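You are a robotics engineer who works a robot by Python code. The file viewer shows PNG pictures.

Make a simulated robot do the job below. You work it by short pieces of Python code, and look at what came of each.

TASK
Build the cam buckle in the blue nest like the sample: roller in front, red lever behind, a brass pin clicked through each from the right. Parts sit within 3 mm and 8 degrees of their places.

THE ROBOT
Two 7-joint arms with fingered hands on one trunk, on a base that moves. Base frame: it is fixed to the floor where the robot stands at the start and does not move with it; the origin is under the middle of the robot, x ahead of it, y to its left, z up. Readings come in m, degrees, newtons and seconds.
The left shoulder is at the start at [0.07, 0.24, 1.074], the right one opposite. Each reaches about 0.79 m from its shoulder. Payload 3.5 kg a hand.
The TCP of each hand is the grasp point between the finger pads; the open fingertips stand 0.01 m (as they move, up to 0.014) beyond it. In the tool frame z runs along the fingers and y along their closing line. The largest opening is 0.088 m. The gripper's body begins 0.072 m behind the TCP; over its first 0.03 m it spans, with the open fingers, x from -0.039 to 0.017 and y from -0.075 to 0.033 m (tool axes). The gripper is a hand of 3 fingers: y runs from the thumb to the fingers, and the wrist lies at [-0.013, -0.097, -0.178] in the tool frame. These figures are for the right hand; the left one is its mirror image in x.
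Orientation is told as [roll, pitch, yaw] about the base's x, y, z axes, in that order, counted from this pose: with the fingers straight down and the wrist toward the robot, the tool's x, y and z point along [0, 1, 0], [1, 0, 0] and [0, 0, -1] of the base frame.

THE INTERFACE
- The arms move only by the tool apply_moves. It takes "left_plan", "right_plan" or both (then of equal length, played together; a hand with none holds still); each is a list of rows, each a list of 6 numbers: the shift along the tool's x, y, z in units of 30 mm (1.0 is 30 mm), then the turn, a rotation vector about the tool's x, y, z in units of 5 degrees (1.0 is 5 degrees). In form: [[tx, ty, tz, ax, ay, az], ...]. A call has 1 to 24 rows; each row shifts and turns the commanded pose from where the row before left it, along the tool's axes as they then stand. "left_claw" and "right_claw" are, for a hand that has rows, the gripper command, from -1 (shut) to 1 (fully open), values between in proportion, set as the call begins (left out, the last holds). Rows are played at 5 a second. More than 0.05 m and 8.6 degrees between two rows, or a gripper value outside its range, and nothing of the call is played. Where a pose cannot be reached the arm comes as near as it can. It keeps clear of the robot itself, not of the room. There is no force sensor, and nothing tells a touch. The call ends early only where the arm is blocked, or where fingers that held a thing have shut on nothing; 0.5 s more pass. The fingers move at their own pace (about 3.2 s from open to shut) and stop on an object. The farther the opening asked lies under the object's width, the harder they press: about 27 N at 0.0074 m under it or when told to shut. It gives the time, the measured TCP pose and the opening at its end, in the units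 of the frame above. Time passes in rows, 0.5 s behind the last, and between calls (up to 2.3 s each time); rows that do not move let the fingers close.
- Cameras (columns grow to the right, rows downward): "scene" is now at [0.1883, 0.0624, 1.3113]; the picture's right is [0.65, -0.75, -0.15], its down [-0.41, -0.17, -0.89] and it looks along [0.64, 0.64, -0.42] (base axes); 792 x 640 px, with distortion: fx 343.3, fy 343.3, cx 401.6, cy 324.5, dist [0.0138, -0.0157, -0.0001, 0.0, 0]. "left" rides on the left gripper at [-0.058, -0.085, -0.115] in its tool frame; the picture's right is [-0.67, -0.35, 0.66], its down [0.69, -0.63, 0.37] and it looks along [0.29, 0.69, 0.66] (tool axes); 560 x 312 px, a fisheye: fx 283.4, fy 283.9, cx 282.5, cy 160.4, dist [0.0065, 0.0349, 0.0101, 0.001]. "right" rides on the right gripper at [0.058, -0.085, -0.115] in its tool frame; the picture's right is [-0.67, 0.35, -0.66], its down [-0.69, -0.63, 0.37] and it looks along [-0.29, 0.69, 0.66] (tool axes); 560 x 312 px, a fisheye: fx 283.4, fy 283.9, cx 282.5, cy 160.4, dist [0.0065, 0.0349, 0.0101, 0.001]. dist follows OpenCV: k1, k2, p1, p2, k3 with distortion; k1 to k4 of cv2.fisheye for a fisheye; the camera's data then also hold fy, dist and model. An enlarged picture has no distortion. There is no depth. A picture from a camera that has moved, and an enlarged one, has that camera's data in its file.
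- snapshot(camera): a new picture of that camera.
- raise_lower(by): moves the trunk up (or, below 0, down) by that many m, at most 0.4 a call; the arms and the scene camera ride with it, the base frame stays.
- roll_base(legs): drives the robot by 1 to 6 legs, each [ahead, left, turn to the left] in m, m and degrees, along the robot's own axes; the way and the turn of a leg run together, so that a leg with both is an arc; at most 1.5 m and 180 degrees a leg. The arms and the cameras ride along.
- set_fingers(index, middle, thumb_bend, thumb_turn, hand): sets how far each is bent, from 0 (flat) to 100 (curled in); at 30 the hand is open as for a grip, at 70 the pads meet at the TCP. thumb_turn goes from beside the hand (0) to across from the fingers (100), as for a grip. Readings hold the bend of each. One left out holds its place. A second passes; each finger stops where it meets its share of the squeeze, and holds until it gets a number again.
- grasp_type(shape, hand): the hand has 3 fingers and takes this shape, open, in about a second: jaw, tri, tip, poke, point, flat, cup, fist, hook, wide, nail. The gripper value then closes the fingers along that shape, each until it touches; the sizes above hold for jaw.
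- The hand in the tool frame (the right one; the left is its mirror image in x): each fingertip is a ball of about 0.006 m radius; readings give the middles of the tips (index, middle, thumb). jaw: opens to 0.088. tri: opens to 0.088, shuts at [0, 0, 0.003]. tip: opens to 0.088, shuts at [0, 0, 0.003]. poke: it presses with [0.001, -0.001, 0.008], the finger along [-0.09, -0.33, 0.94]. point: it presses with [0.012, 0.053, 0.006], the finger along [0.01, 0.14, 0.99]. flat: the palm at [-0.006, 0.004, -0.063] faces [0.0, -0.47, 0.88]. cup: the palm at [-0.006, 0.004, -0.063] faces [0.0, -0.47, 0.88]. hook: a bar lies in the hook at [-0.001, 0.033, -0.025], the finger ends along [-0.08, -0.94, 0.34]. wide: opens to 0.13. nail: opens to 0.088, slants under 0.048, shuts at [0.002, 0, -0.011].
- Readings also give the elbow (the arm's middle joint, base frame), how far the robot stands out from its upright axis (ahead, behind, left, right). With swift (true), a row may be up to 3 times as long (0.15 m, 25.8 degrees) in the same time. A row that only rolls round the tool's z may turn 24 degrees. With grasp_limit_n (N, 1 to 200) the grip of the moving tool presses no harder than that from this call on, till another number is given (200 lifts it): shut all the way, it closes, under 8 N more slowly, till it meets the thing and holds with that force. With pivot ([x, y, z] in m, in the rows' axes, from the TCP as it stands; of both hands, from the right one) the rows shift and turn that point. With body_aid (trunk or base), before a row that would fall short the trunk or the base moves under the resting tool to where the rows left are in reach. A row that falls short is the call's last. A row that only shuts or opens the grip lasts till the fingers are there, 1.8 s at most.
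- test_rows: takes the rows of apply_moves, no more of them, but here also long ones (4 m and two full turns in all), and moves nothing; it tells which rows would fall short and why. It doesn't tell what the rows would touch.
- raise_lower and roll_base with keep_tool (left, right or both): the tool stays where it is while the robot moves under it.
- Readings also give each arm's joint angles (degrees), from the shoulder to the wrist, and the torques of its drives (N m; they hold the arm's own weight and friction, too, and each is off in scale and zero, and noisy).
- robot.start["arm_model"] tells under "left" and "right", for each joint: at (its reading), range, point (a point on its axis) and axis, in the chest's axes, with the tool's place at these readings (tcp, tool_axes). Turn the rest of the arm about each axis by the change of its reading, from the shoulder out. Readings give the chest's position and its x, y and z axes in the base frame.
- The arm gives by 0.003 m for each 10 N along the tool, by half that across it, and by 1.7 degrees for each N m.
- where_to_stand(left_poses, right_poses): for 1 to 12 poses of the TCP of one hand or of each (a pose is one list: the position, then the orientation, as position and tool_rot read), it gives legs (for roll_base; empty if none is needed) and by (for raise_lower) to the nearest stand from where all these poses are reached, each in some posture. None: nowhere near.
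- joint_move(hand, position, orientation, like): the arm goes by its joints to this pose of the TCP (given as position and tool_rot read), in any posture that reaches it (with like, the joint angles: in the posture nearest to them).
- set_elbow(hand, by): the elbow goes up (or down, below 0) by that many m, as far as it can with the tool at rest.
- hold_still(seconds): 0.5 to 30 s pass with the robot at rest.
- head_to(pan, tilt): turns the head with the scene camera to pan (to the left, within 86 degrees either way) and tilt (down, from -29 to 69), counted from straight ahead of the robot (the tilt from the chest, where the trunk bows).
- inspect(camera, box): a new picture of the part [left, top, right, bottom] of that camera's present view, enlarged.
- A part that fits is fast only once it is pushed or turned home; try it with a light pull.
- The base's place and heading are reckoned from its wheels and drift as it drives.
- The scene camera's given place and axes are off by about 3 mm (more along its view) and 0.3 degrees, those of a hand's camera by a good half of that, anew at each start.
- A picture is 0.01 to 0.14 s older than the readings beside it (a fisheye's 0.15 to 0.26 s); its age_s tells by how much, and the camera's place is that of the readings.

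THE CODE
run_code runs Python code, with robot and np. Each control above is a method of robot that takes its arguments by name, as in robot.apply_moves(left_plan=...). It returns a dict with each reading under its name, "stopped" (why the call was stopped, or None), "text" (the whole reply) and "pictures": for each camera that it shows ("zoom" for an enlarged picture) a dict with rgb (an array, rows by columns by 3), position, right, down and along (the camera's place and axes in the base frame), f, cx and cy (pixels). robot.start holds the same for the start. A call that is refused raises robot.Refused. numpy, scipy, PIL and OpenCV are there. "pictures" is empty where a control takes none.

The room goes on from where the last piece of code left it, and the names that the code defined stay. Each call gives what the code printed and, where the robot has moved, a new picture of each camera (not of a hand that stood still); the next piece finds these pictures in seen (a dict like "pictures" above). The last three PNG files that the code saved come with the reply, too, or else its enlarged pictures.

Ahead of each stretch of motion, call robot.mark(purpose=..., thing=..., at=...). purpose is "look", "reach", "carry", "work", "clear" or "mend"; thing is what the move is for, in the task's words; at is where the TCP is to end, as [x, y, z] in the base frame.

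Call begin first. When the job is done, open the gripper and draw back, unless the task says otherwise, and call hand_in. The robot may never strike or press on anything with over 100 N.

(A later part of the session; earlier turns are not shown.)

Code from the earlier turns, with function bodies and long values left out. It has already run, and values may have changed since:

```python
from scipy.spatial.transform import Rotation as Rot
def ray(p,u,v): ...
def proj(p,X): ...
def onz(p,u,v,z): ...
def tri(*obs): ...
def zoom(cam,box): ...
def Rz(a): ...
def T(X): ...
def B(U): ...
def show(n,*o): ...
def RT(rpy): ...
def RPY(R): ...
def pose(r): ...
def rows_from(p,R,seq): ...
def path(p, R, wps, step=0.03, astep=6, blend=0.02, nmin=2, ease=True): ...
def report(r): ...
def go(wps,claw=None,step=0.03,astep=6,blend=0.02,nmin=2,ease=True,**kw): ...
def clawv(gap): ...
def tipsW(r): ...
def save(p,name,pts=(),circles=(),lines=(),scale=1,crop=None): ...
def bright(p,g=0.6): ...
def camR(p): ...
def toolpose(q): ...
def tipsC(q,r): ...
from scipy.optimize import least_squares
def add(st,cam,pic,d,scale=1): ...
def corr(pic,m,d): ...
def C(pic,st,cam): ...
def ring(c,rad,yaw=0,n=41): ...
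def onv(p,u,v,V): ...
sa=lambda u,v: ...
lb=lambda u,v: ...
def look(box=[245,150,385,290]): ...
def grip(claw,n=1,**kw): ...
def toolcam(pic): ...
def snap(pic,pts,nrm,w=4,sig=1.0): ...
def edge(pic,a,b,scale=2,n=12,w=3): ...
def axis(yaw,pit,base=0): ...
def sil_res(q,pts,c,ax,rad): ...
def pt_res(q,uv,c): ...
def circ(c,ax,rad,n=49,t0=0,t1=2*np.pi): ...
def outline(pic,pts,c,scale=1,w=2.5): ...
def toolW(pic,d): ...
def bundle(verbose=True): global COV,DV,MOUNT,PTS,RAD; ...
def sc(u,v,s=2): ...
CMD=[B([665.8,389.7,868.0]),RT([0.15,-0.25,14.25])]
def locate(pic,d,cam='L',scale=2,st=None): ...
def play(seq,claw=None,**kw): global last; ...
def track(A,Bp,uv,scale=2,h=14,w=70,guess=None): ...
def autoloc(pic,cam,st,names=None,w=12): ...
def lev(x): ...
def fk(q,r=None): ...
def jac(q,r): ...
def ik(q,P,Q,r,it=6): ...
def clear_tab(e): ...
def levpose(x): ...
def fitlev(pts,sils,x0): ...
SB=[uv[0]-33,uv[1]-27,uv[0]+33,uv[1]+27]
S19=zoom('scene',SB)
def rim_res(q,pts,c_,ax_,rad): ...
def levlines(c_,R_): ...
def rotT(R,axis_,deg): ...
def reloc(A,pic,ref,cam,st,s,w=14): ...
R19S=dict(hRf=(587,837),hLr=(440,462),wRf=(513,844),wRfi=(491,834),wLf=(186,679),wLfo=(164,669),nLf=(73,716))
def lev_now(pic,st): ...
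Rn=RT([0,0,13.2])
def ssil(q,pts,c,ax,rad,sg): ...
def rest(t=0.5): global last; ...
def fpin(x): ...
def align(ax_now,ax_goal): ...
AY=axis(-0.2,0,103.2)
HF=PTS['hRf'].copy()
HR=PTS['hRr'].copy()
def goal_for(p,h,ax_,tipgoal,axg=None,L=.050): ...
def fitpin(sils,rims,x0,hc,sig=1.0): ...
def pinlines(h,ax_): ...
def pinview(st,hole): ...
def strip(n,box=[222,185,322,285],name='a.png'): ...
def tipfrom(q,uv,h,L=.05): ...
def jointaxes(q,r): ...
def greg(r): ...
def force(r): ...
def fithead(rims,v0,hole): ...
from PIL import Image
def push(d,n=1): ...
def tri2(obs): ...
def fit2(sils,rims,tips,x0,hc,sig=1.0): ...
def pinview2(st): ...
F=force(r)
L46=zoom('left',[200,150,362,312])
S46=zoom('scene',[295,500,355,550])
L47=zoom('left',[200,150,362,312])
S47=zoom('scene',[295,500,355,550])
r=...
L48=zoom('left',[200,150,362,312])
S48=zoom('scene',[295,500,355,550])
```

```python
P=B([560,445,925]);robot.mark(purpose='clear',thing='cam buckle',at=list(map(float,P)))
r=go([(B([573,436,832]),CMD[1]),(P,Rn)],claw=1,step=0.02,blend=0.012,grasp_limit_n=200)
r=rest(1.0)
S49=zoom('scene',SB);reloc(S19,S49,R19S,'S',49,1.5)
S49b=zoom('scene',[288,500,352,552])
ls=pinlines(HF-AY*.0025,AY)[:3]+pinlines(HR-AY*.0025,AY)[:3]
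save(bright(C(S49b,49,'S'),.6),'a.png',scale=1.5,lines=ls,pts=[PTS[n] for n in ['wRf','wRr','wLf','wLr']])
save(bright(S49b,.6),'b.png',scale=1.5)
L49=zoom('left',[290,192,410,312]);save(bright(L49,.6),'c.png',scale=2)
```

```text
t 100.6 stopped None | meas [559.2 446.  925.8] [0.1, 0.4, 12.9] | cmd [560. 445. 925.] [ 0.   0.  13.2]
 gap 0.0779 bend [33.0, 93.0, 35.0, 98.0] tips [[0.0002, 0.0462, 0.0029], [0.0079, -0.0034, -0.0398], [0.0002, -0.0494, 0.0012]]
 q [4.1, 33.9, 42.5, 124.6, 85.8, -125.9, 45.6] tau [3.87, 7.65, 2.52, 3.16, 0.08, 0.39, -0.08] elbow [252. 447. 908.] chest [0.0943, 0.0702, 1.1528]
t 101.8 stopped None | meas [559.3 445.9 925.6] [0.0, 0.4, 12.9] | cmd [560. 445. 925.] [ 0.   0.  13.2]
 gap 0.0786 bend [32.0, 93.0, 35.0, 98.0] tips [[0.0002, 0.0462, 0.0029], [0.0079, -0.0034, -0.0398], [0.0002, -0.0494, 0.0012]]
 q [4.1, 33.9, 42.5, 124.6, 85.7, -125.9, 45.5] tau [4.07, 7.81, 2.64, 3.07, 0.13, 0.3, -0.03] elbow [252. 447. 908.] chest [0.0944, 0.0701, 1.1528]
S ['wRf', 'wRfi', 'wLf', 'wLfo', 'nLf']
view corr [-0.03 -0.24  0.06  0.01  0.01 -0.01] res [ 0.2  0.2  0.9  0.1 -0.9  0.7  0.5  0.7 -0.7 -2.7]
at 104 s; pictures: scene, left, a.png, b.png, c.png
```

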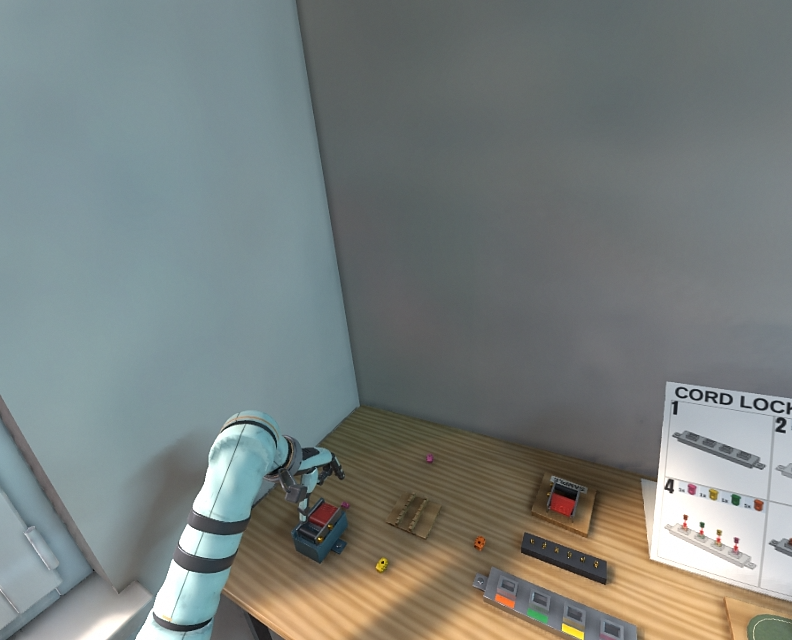

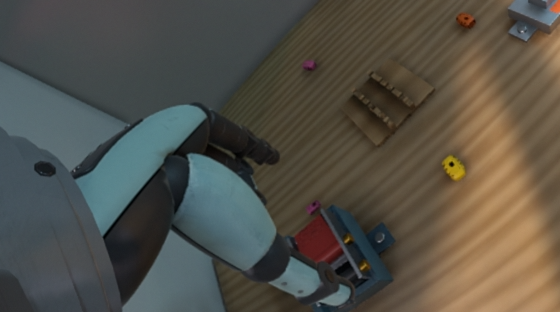

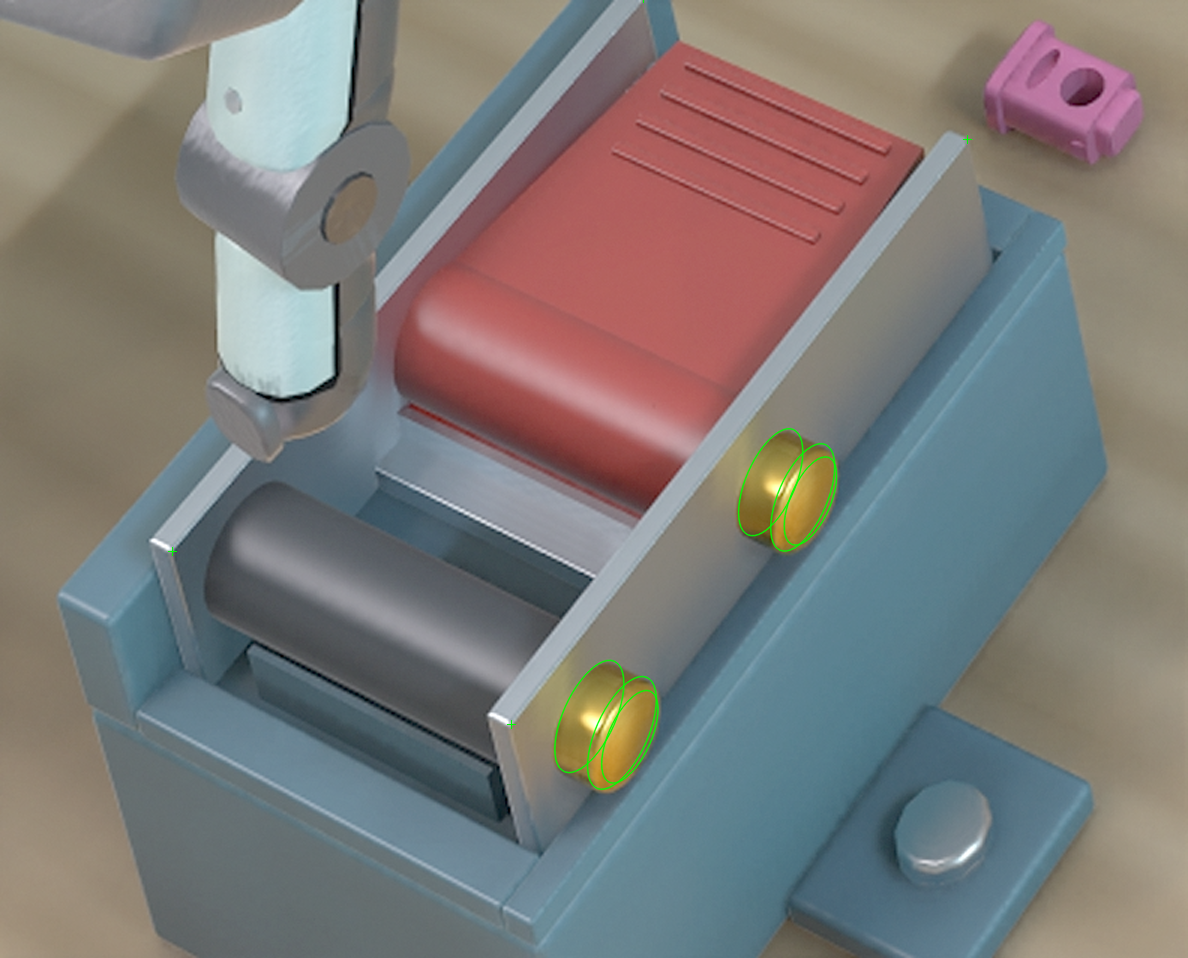

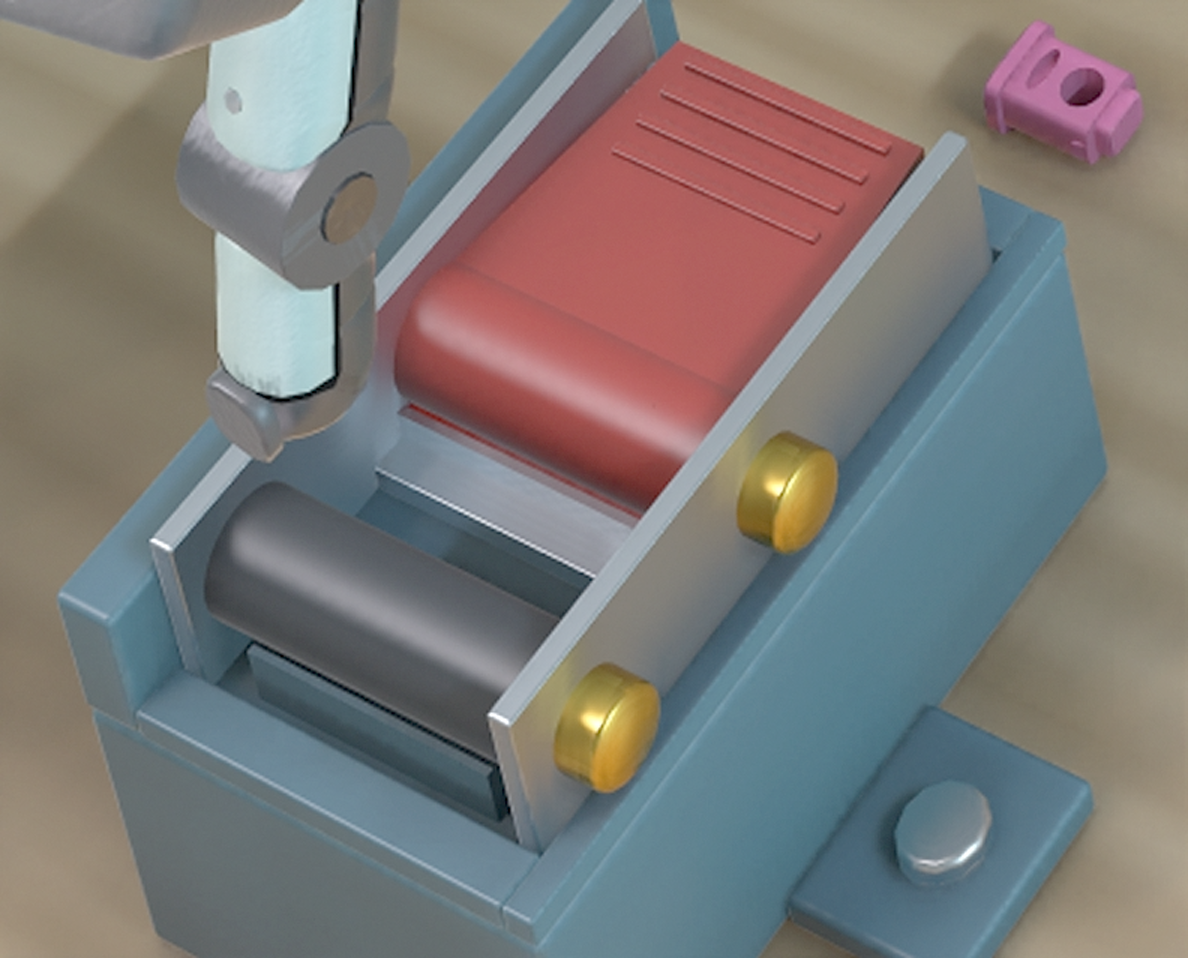

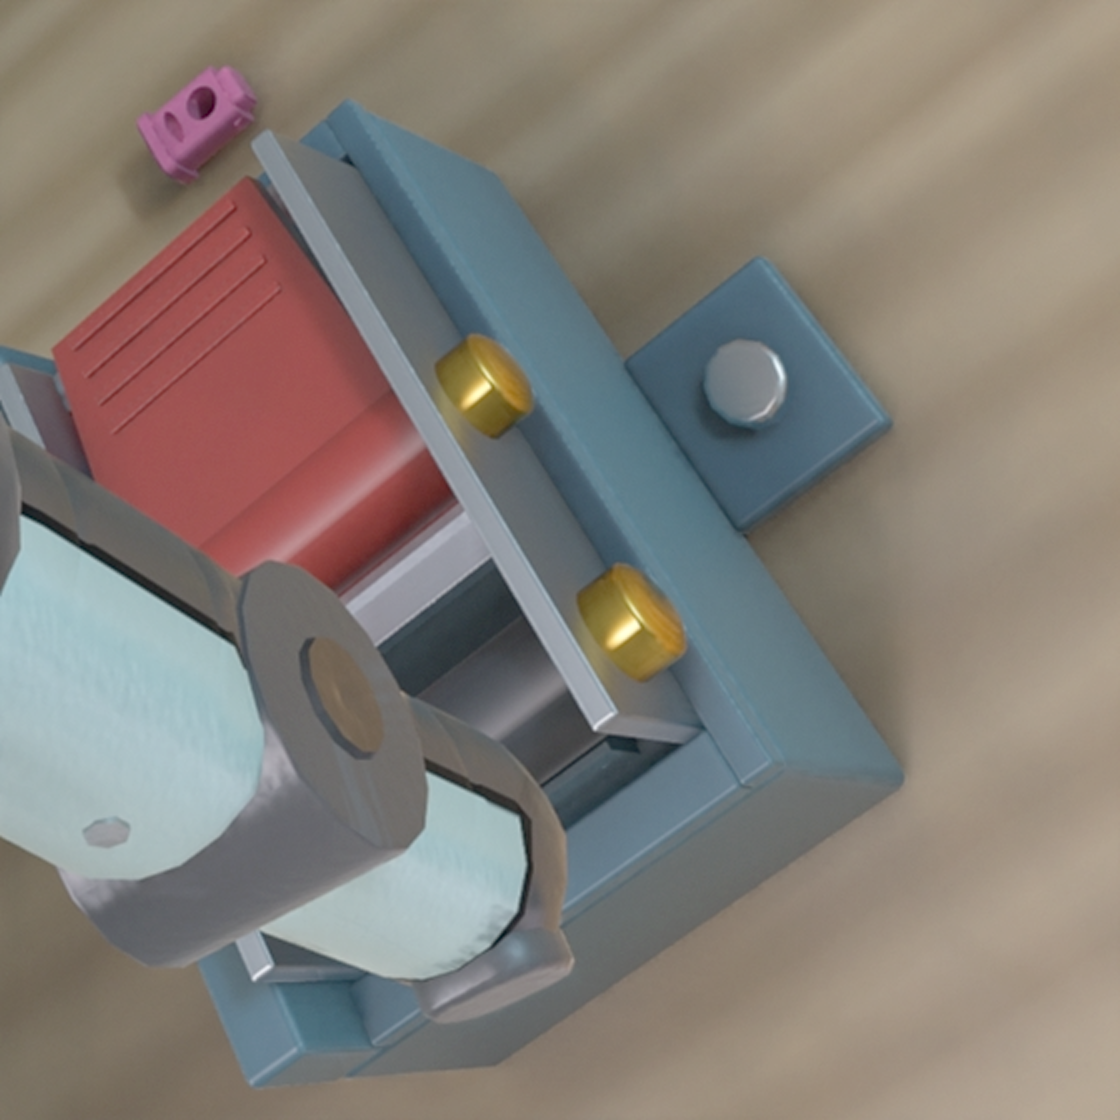

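```python
locate(L49,dict(wRf=(616,712),wRfi=(595,727),wRr=(270,131),wRri=(252,144),wLf=(272,969),wLfo=(252,980),tfr=(884,421),trr=(758,259),nLf=(252,1082),nrr=(347,100)),'L',2,49)
qs=C(S49b,49,'S');ql=C(L49,49,'L')
tL=tri2([(qs,sc(679,41,1.5)),(ql,sc(52,349,2))]);tR=tri2([(qs,sc(924,148,1.5)),(ql,sc(248,178,2))])
print('lever tail corners',T(tL),T(tR))
# sample: pose of its frame from the wall corners, then the built parts drawn on it
Ss=zoom('scene',[535,470,595,525]);q=C(Ss,49,'S')
obs=dict(wRf=(275,109),wRfi=(294,114),wRr=(181,406),wRri=(198,412),wLf=(553,208),wLfo=(571,213),wLr=(477,524),wLro=(496,530))
X=np.array([PTS[k] for k in obs]);c=X.mean(0);uv=np.array(list(obs.values()),float)
o,d=ray(q,*uv.mean(0));c0=o+d*(0.815-o[2])/d[2]
M=lambda x,Y:(np.array(Y)-c)@Rot.from_euler('z',x[3],degrees=True).as_matrix().T+x[:3]
s=min((least_squares(lambda x:(proj(q,M(x,X))-uv).ravel(),np.r_[c0,y0],x_scale=[.01,.01,.01,5]) for y0 in (150,180,210)),key=lambda s:s.cost)
print('sample',T(s.x[:3]),s.x[3],np.round(s.fun,1))
save(bright(q,.7),'a.png',scale=1.5,pts=list(M(s.x,[tL,tR])),lines=[M(s.x,l) for l in ls])
save(bright(ql,.6),'b.png',scale=2,lines=ls)
now=robot.snapshot(camera='scene')['pictures']['scene']['rgb']
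Image.fromarray(np.hstack([robot.start['pictures']['scene']['rgb'],now])).save('c.png')
```

```text
view corr [-0.95 -1.45 -0.58 -0.05 -0.06  0.09] res [ 0.9  0.4  0.5  1.3 -0.5 -0.5  0.   0.1  1.6 -1.8  1.5  0.1 -1.  -0.5 -0.7 -0.5 -2.   0.9 -0.5  0.2]
TCP [557.4 445.6 926.7] [ 0.01  0.17 12.98]
miss [np.float64(0.05), np.float64(0.05)]
miss [np.float64(0.05), np.float64(0.05)]
lever tail corners [607.9517 507.95   829.5437] [607.7817 473.9088 829.3798]
sample [822.1124  81.6084 813.0893] 174.0570983653298 [ 2.3 -0.2 -0.3  0.3  0.2 -0.   0.4  1.8 -0.2 -1.9 -0.3 -0.8 -1.1 -0.5 -0.8  1.2]
at 107 s; pictures: a.png, b.png, c.png
```

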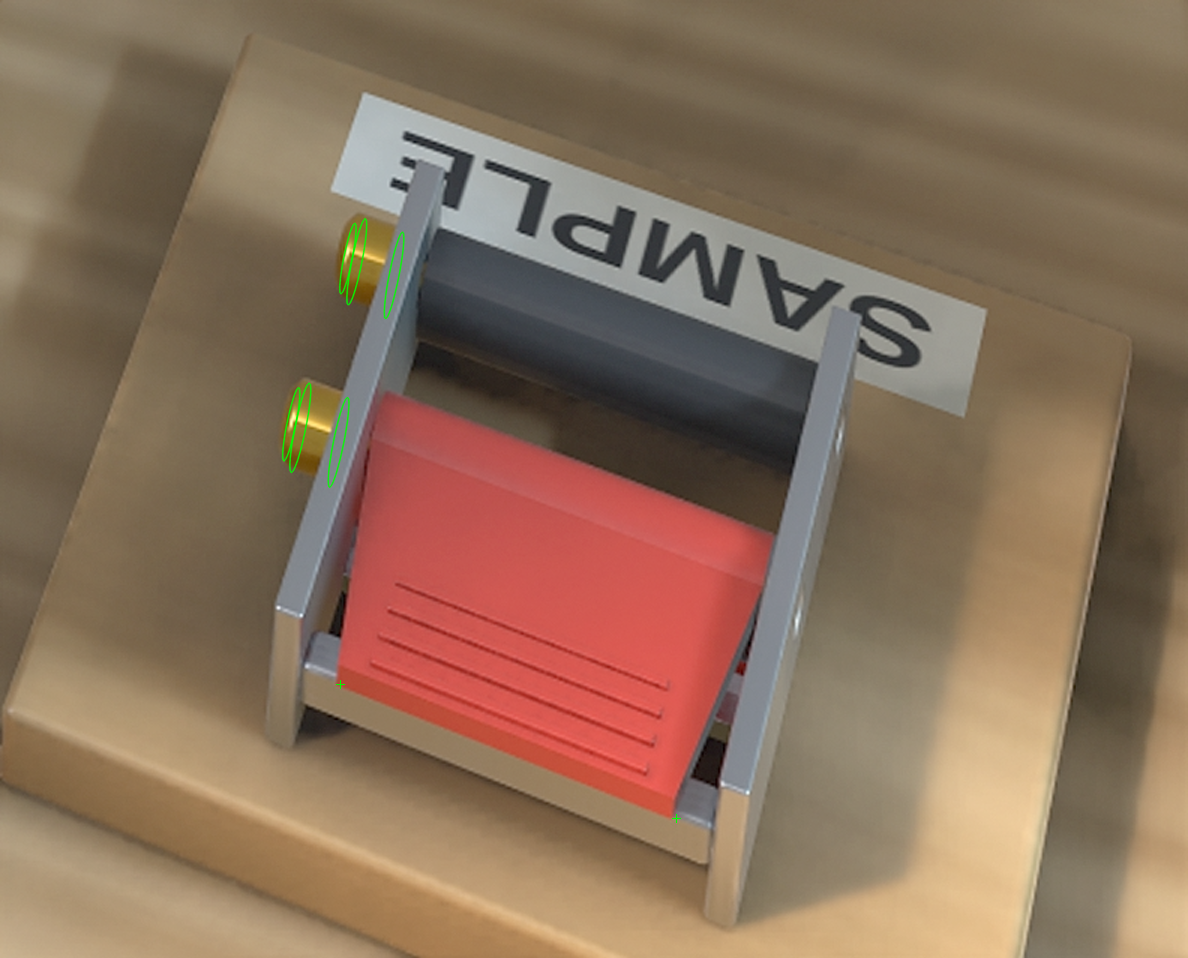

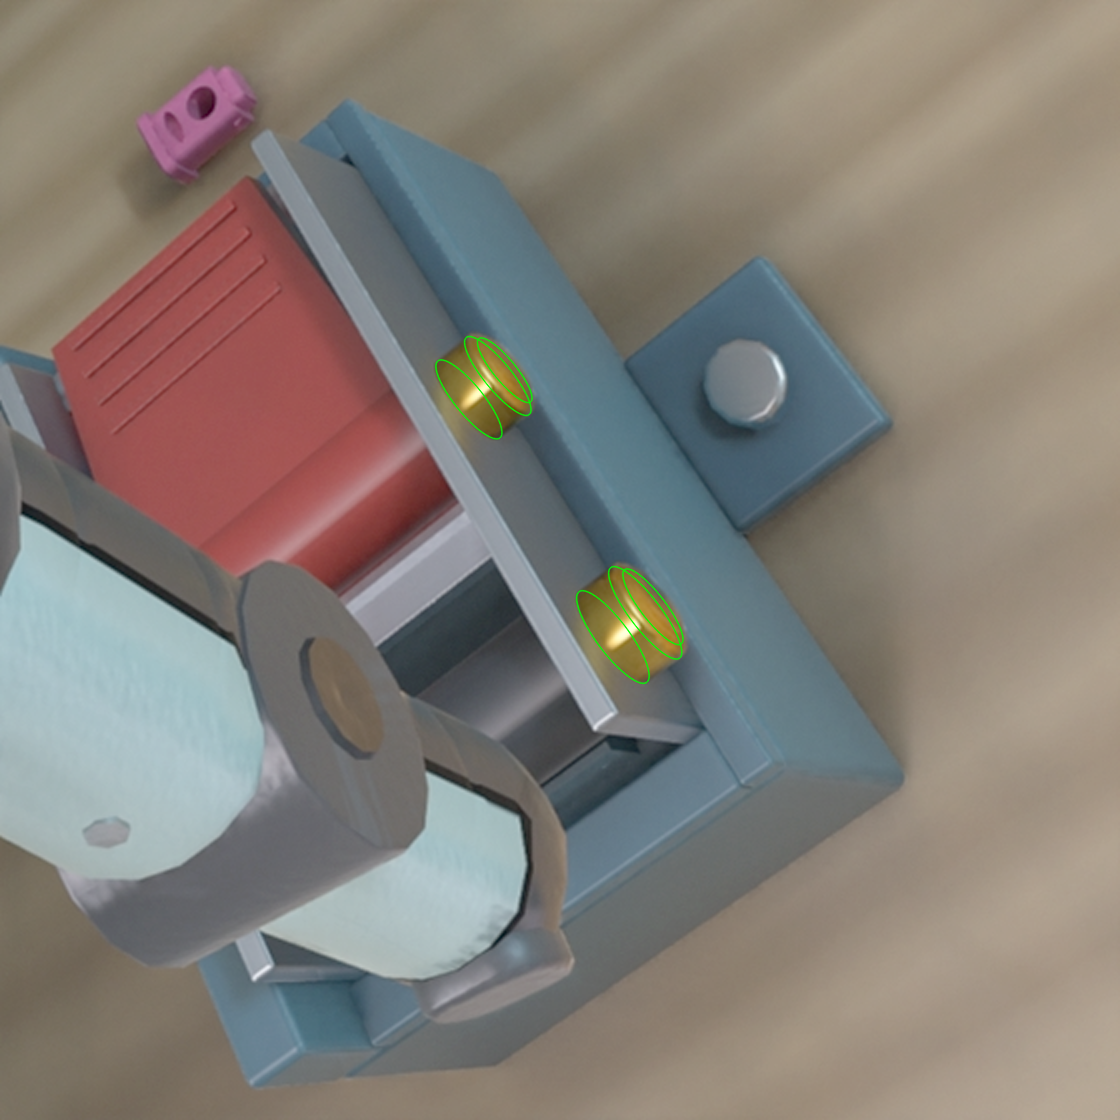

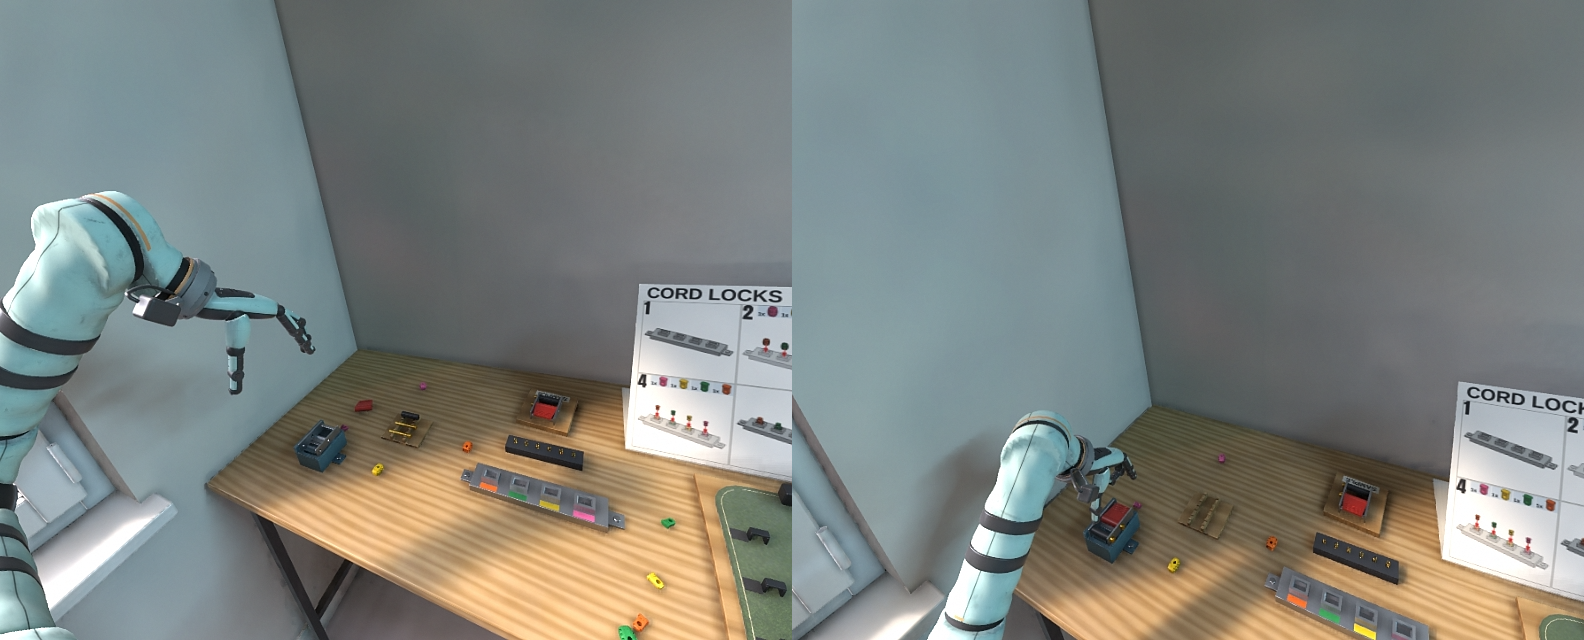

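Request:
hand_in()

```text
Handed in.
```

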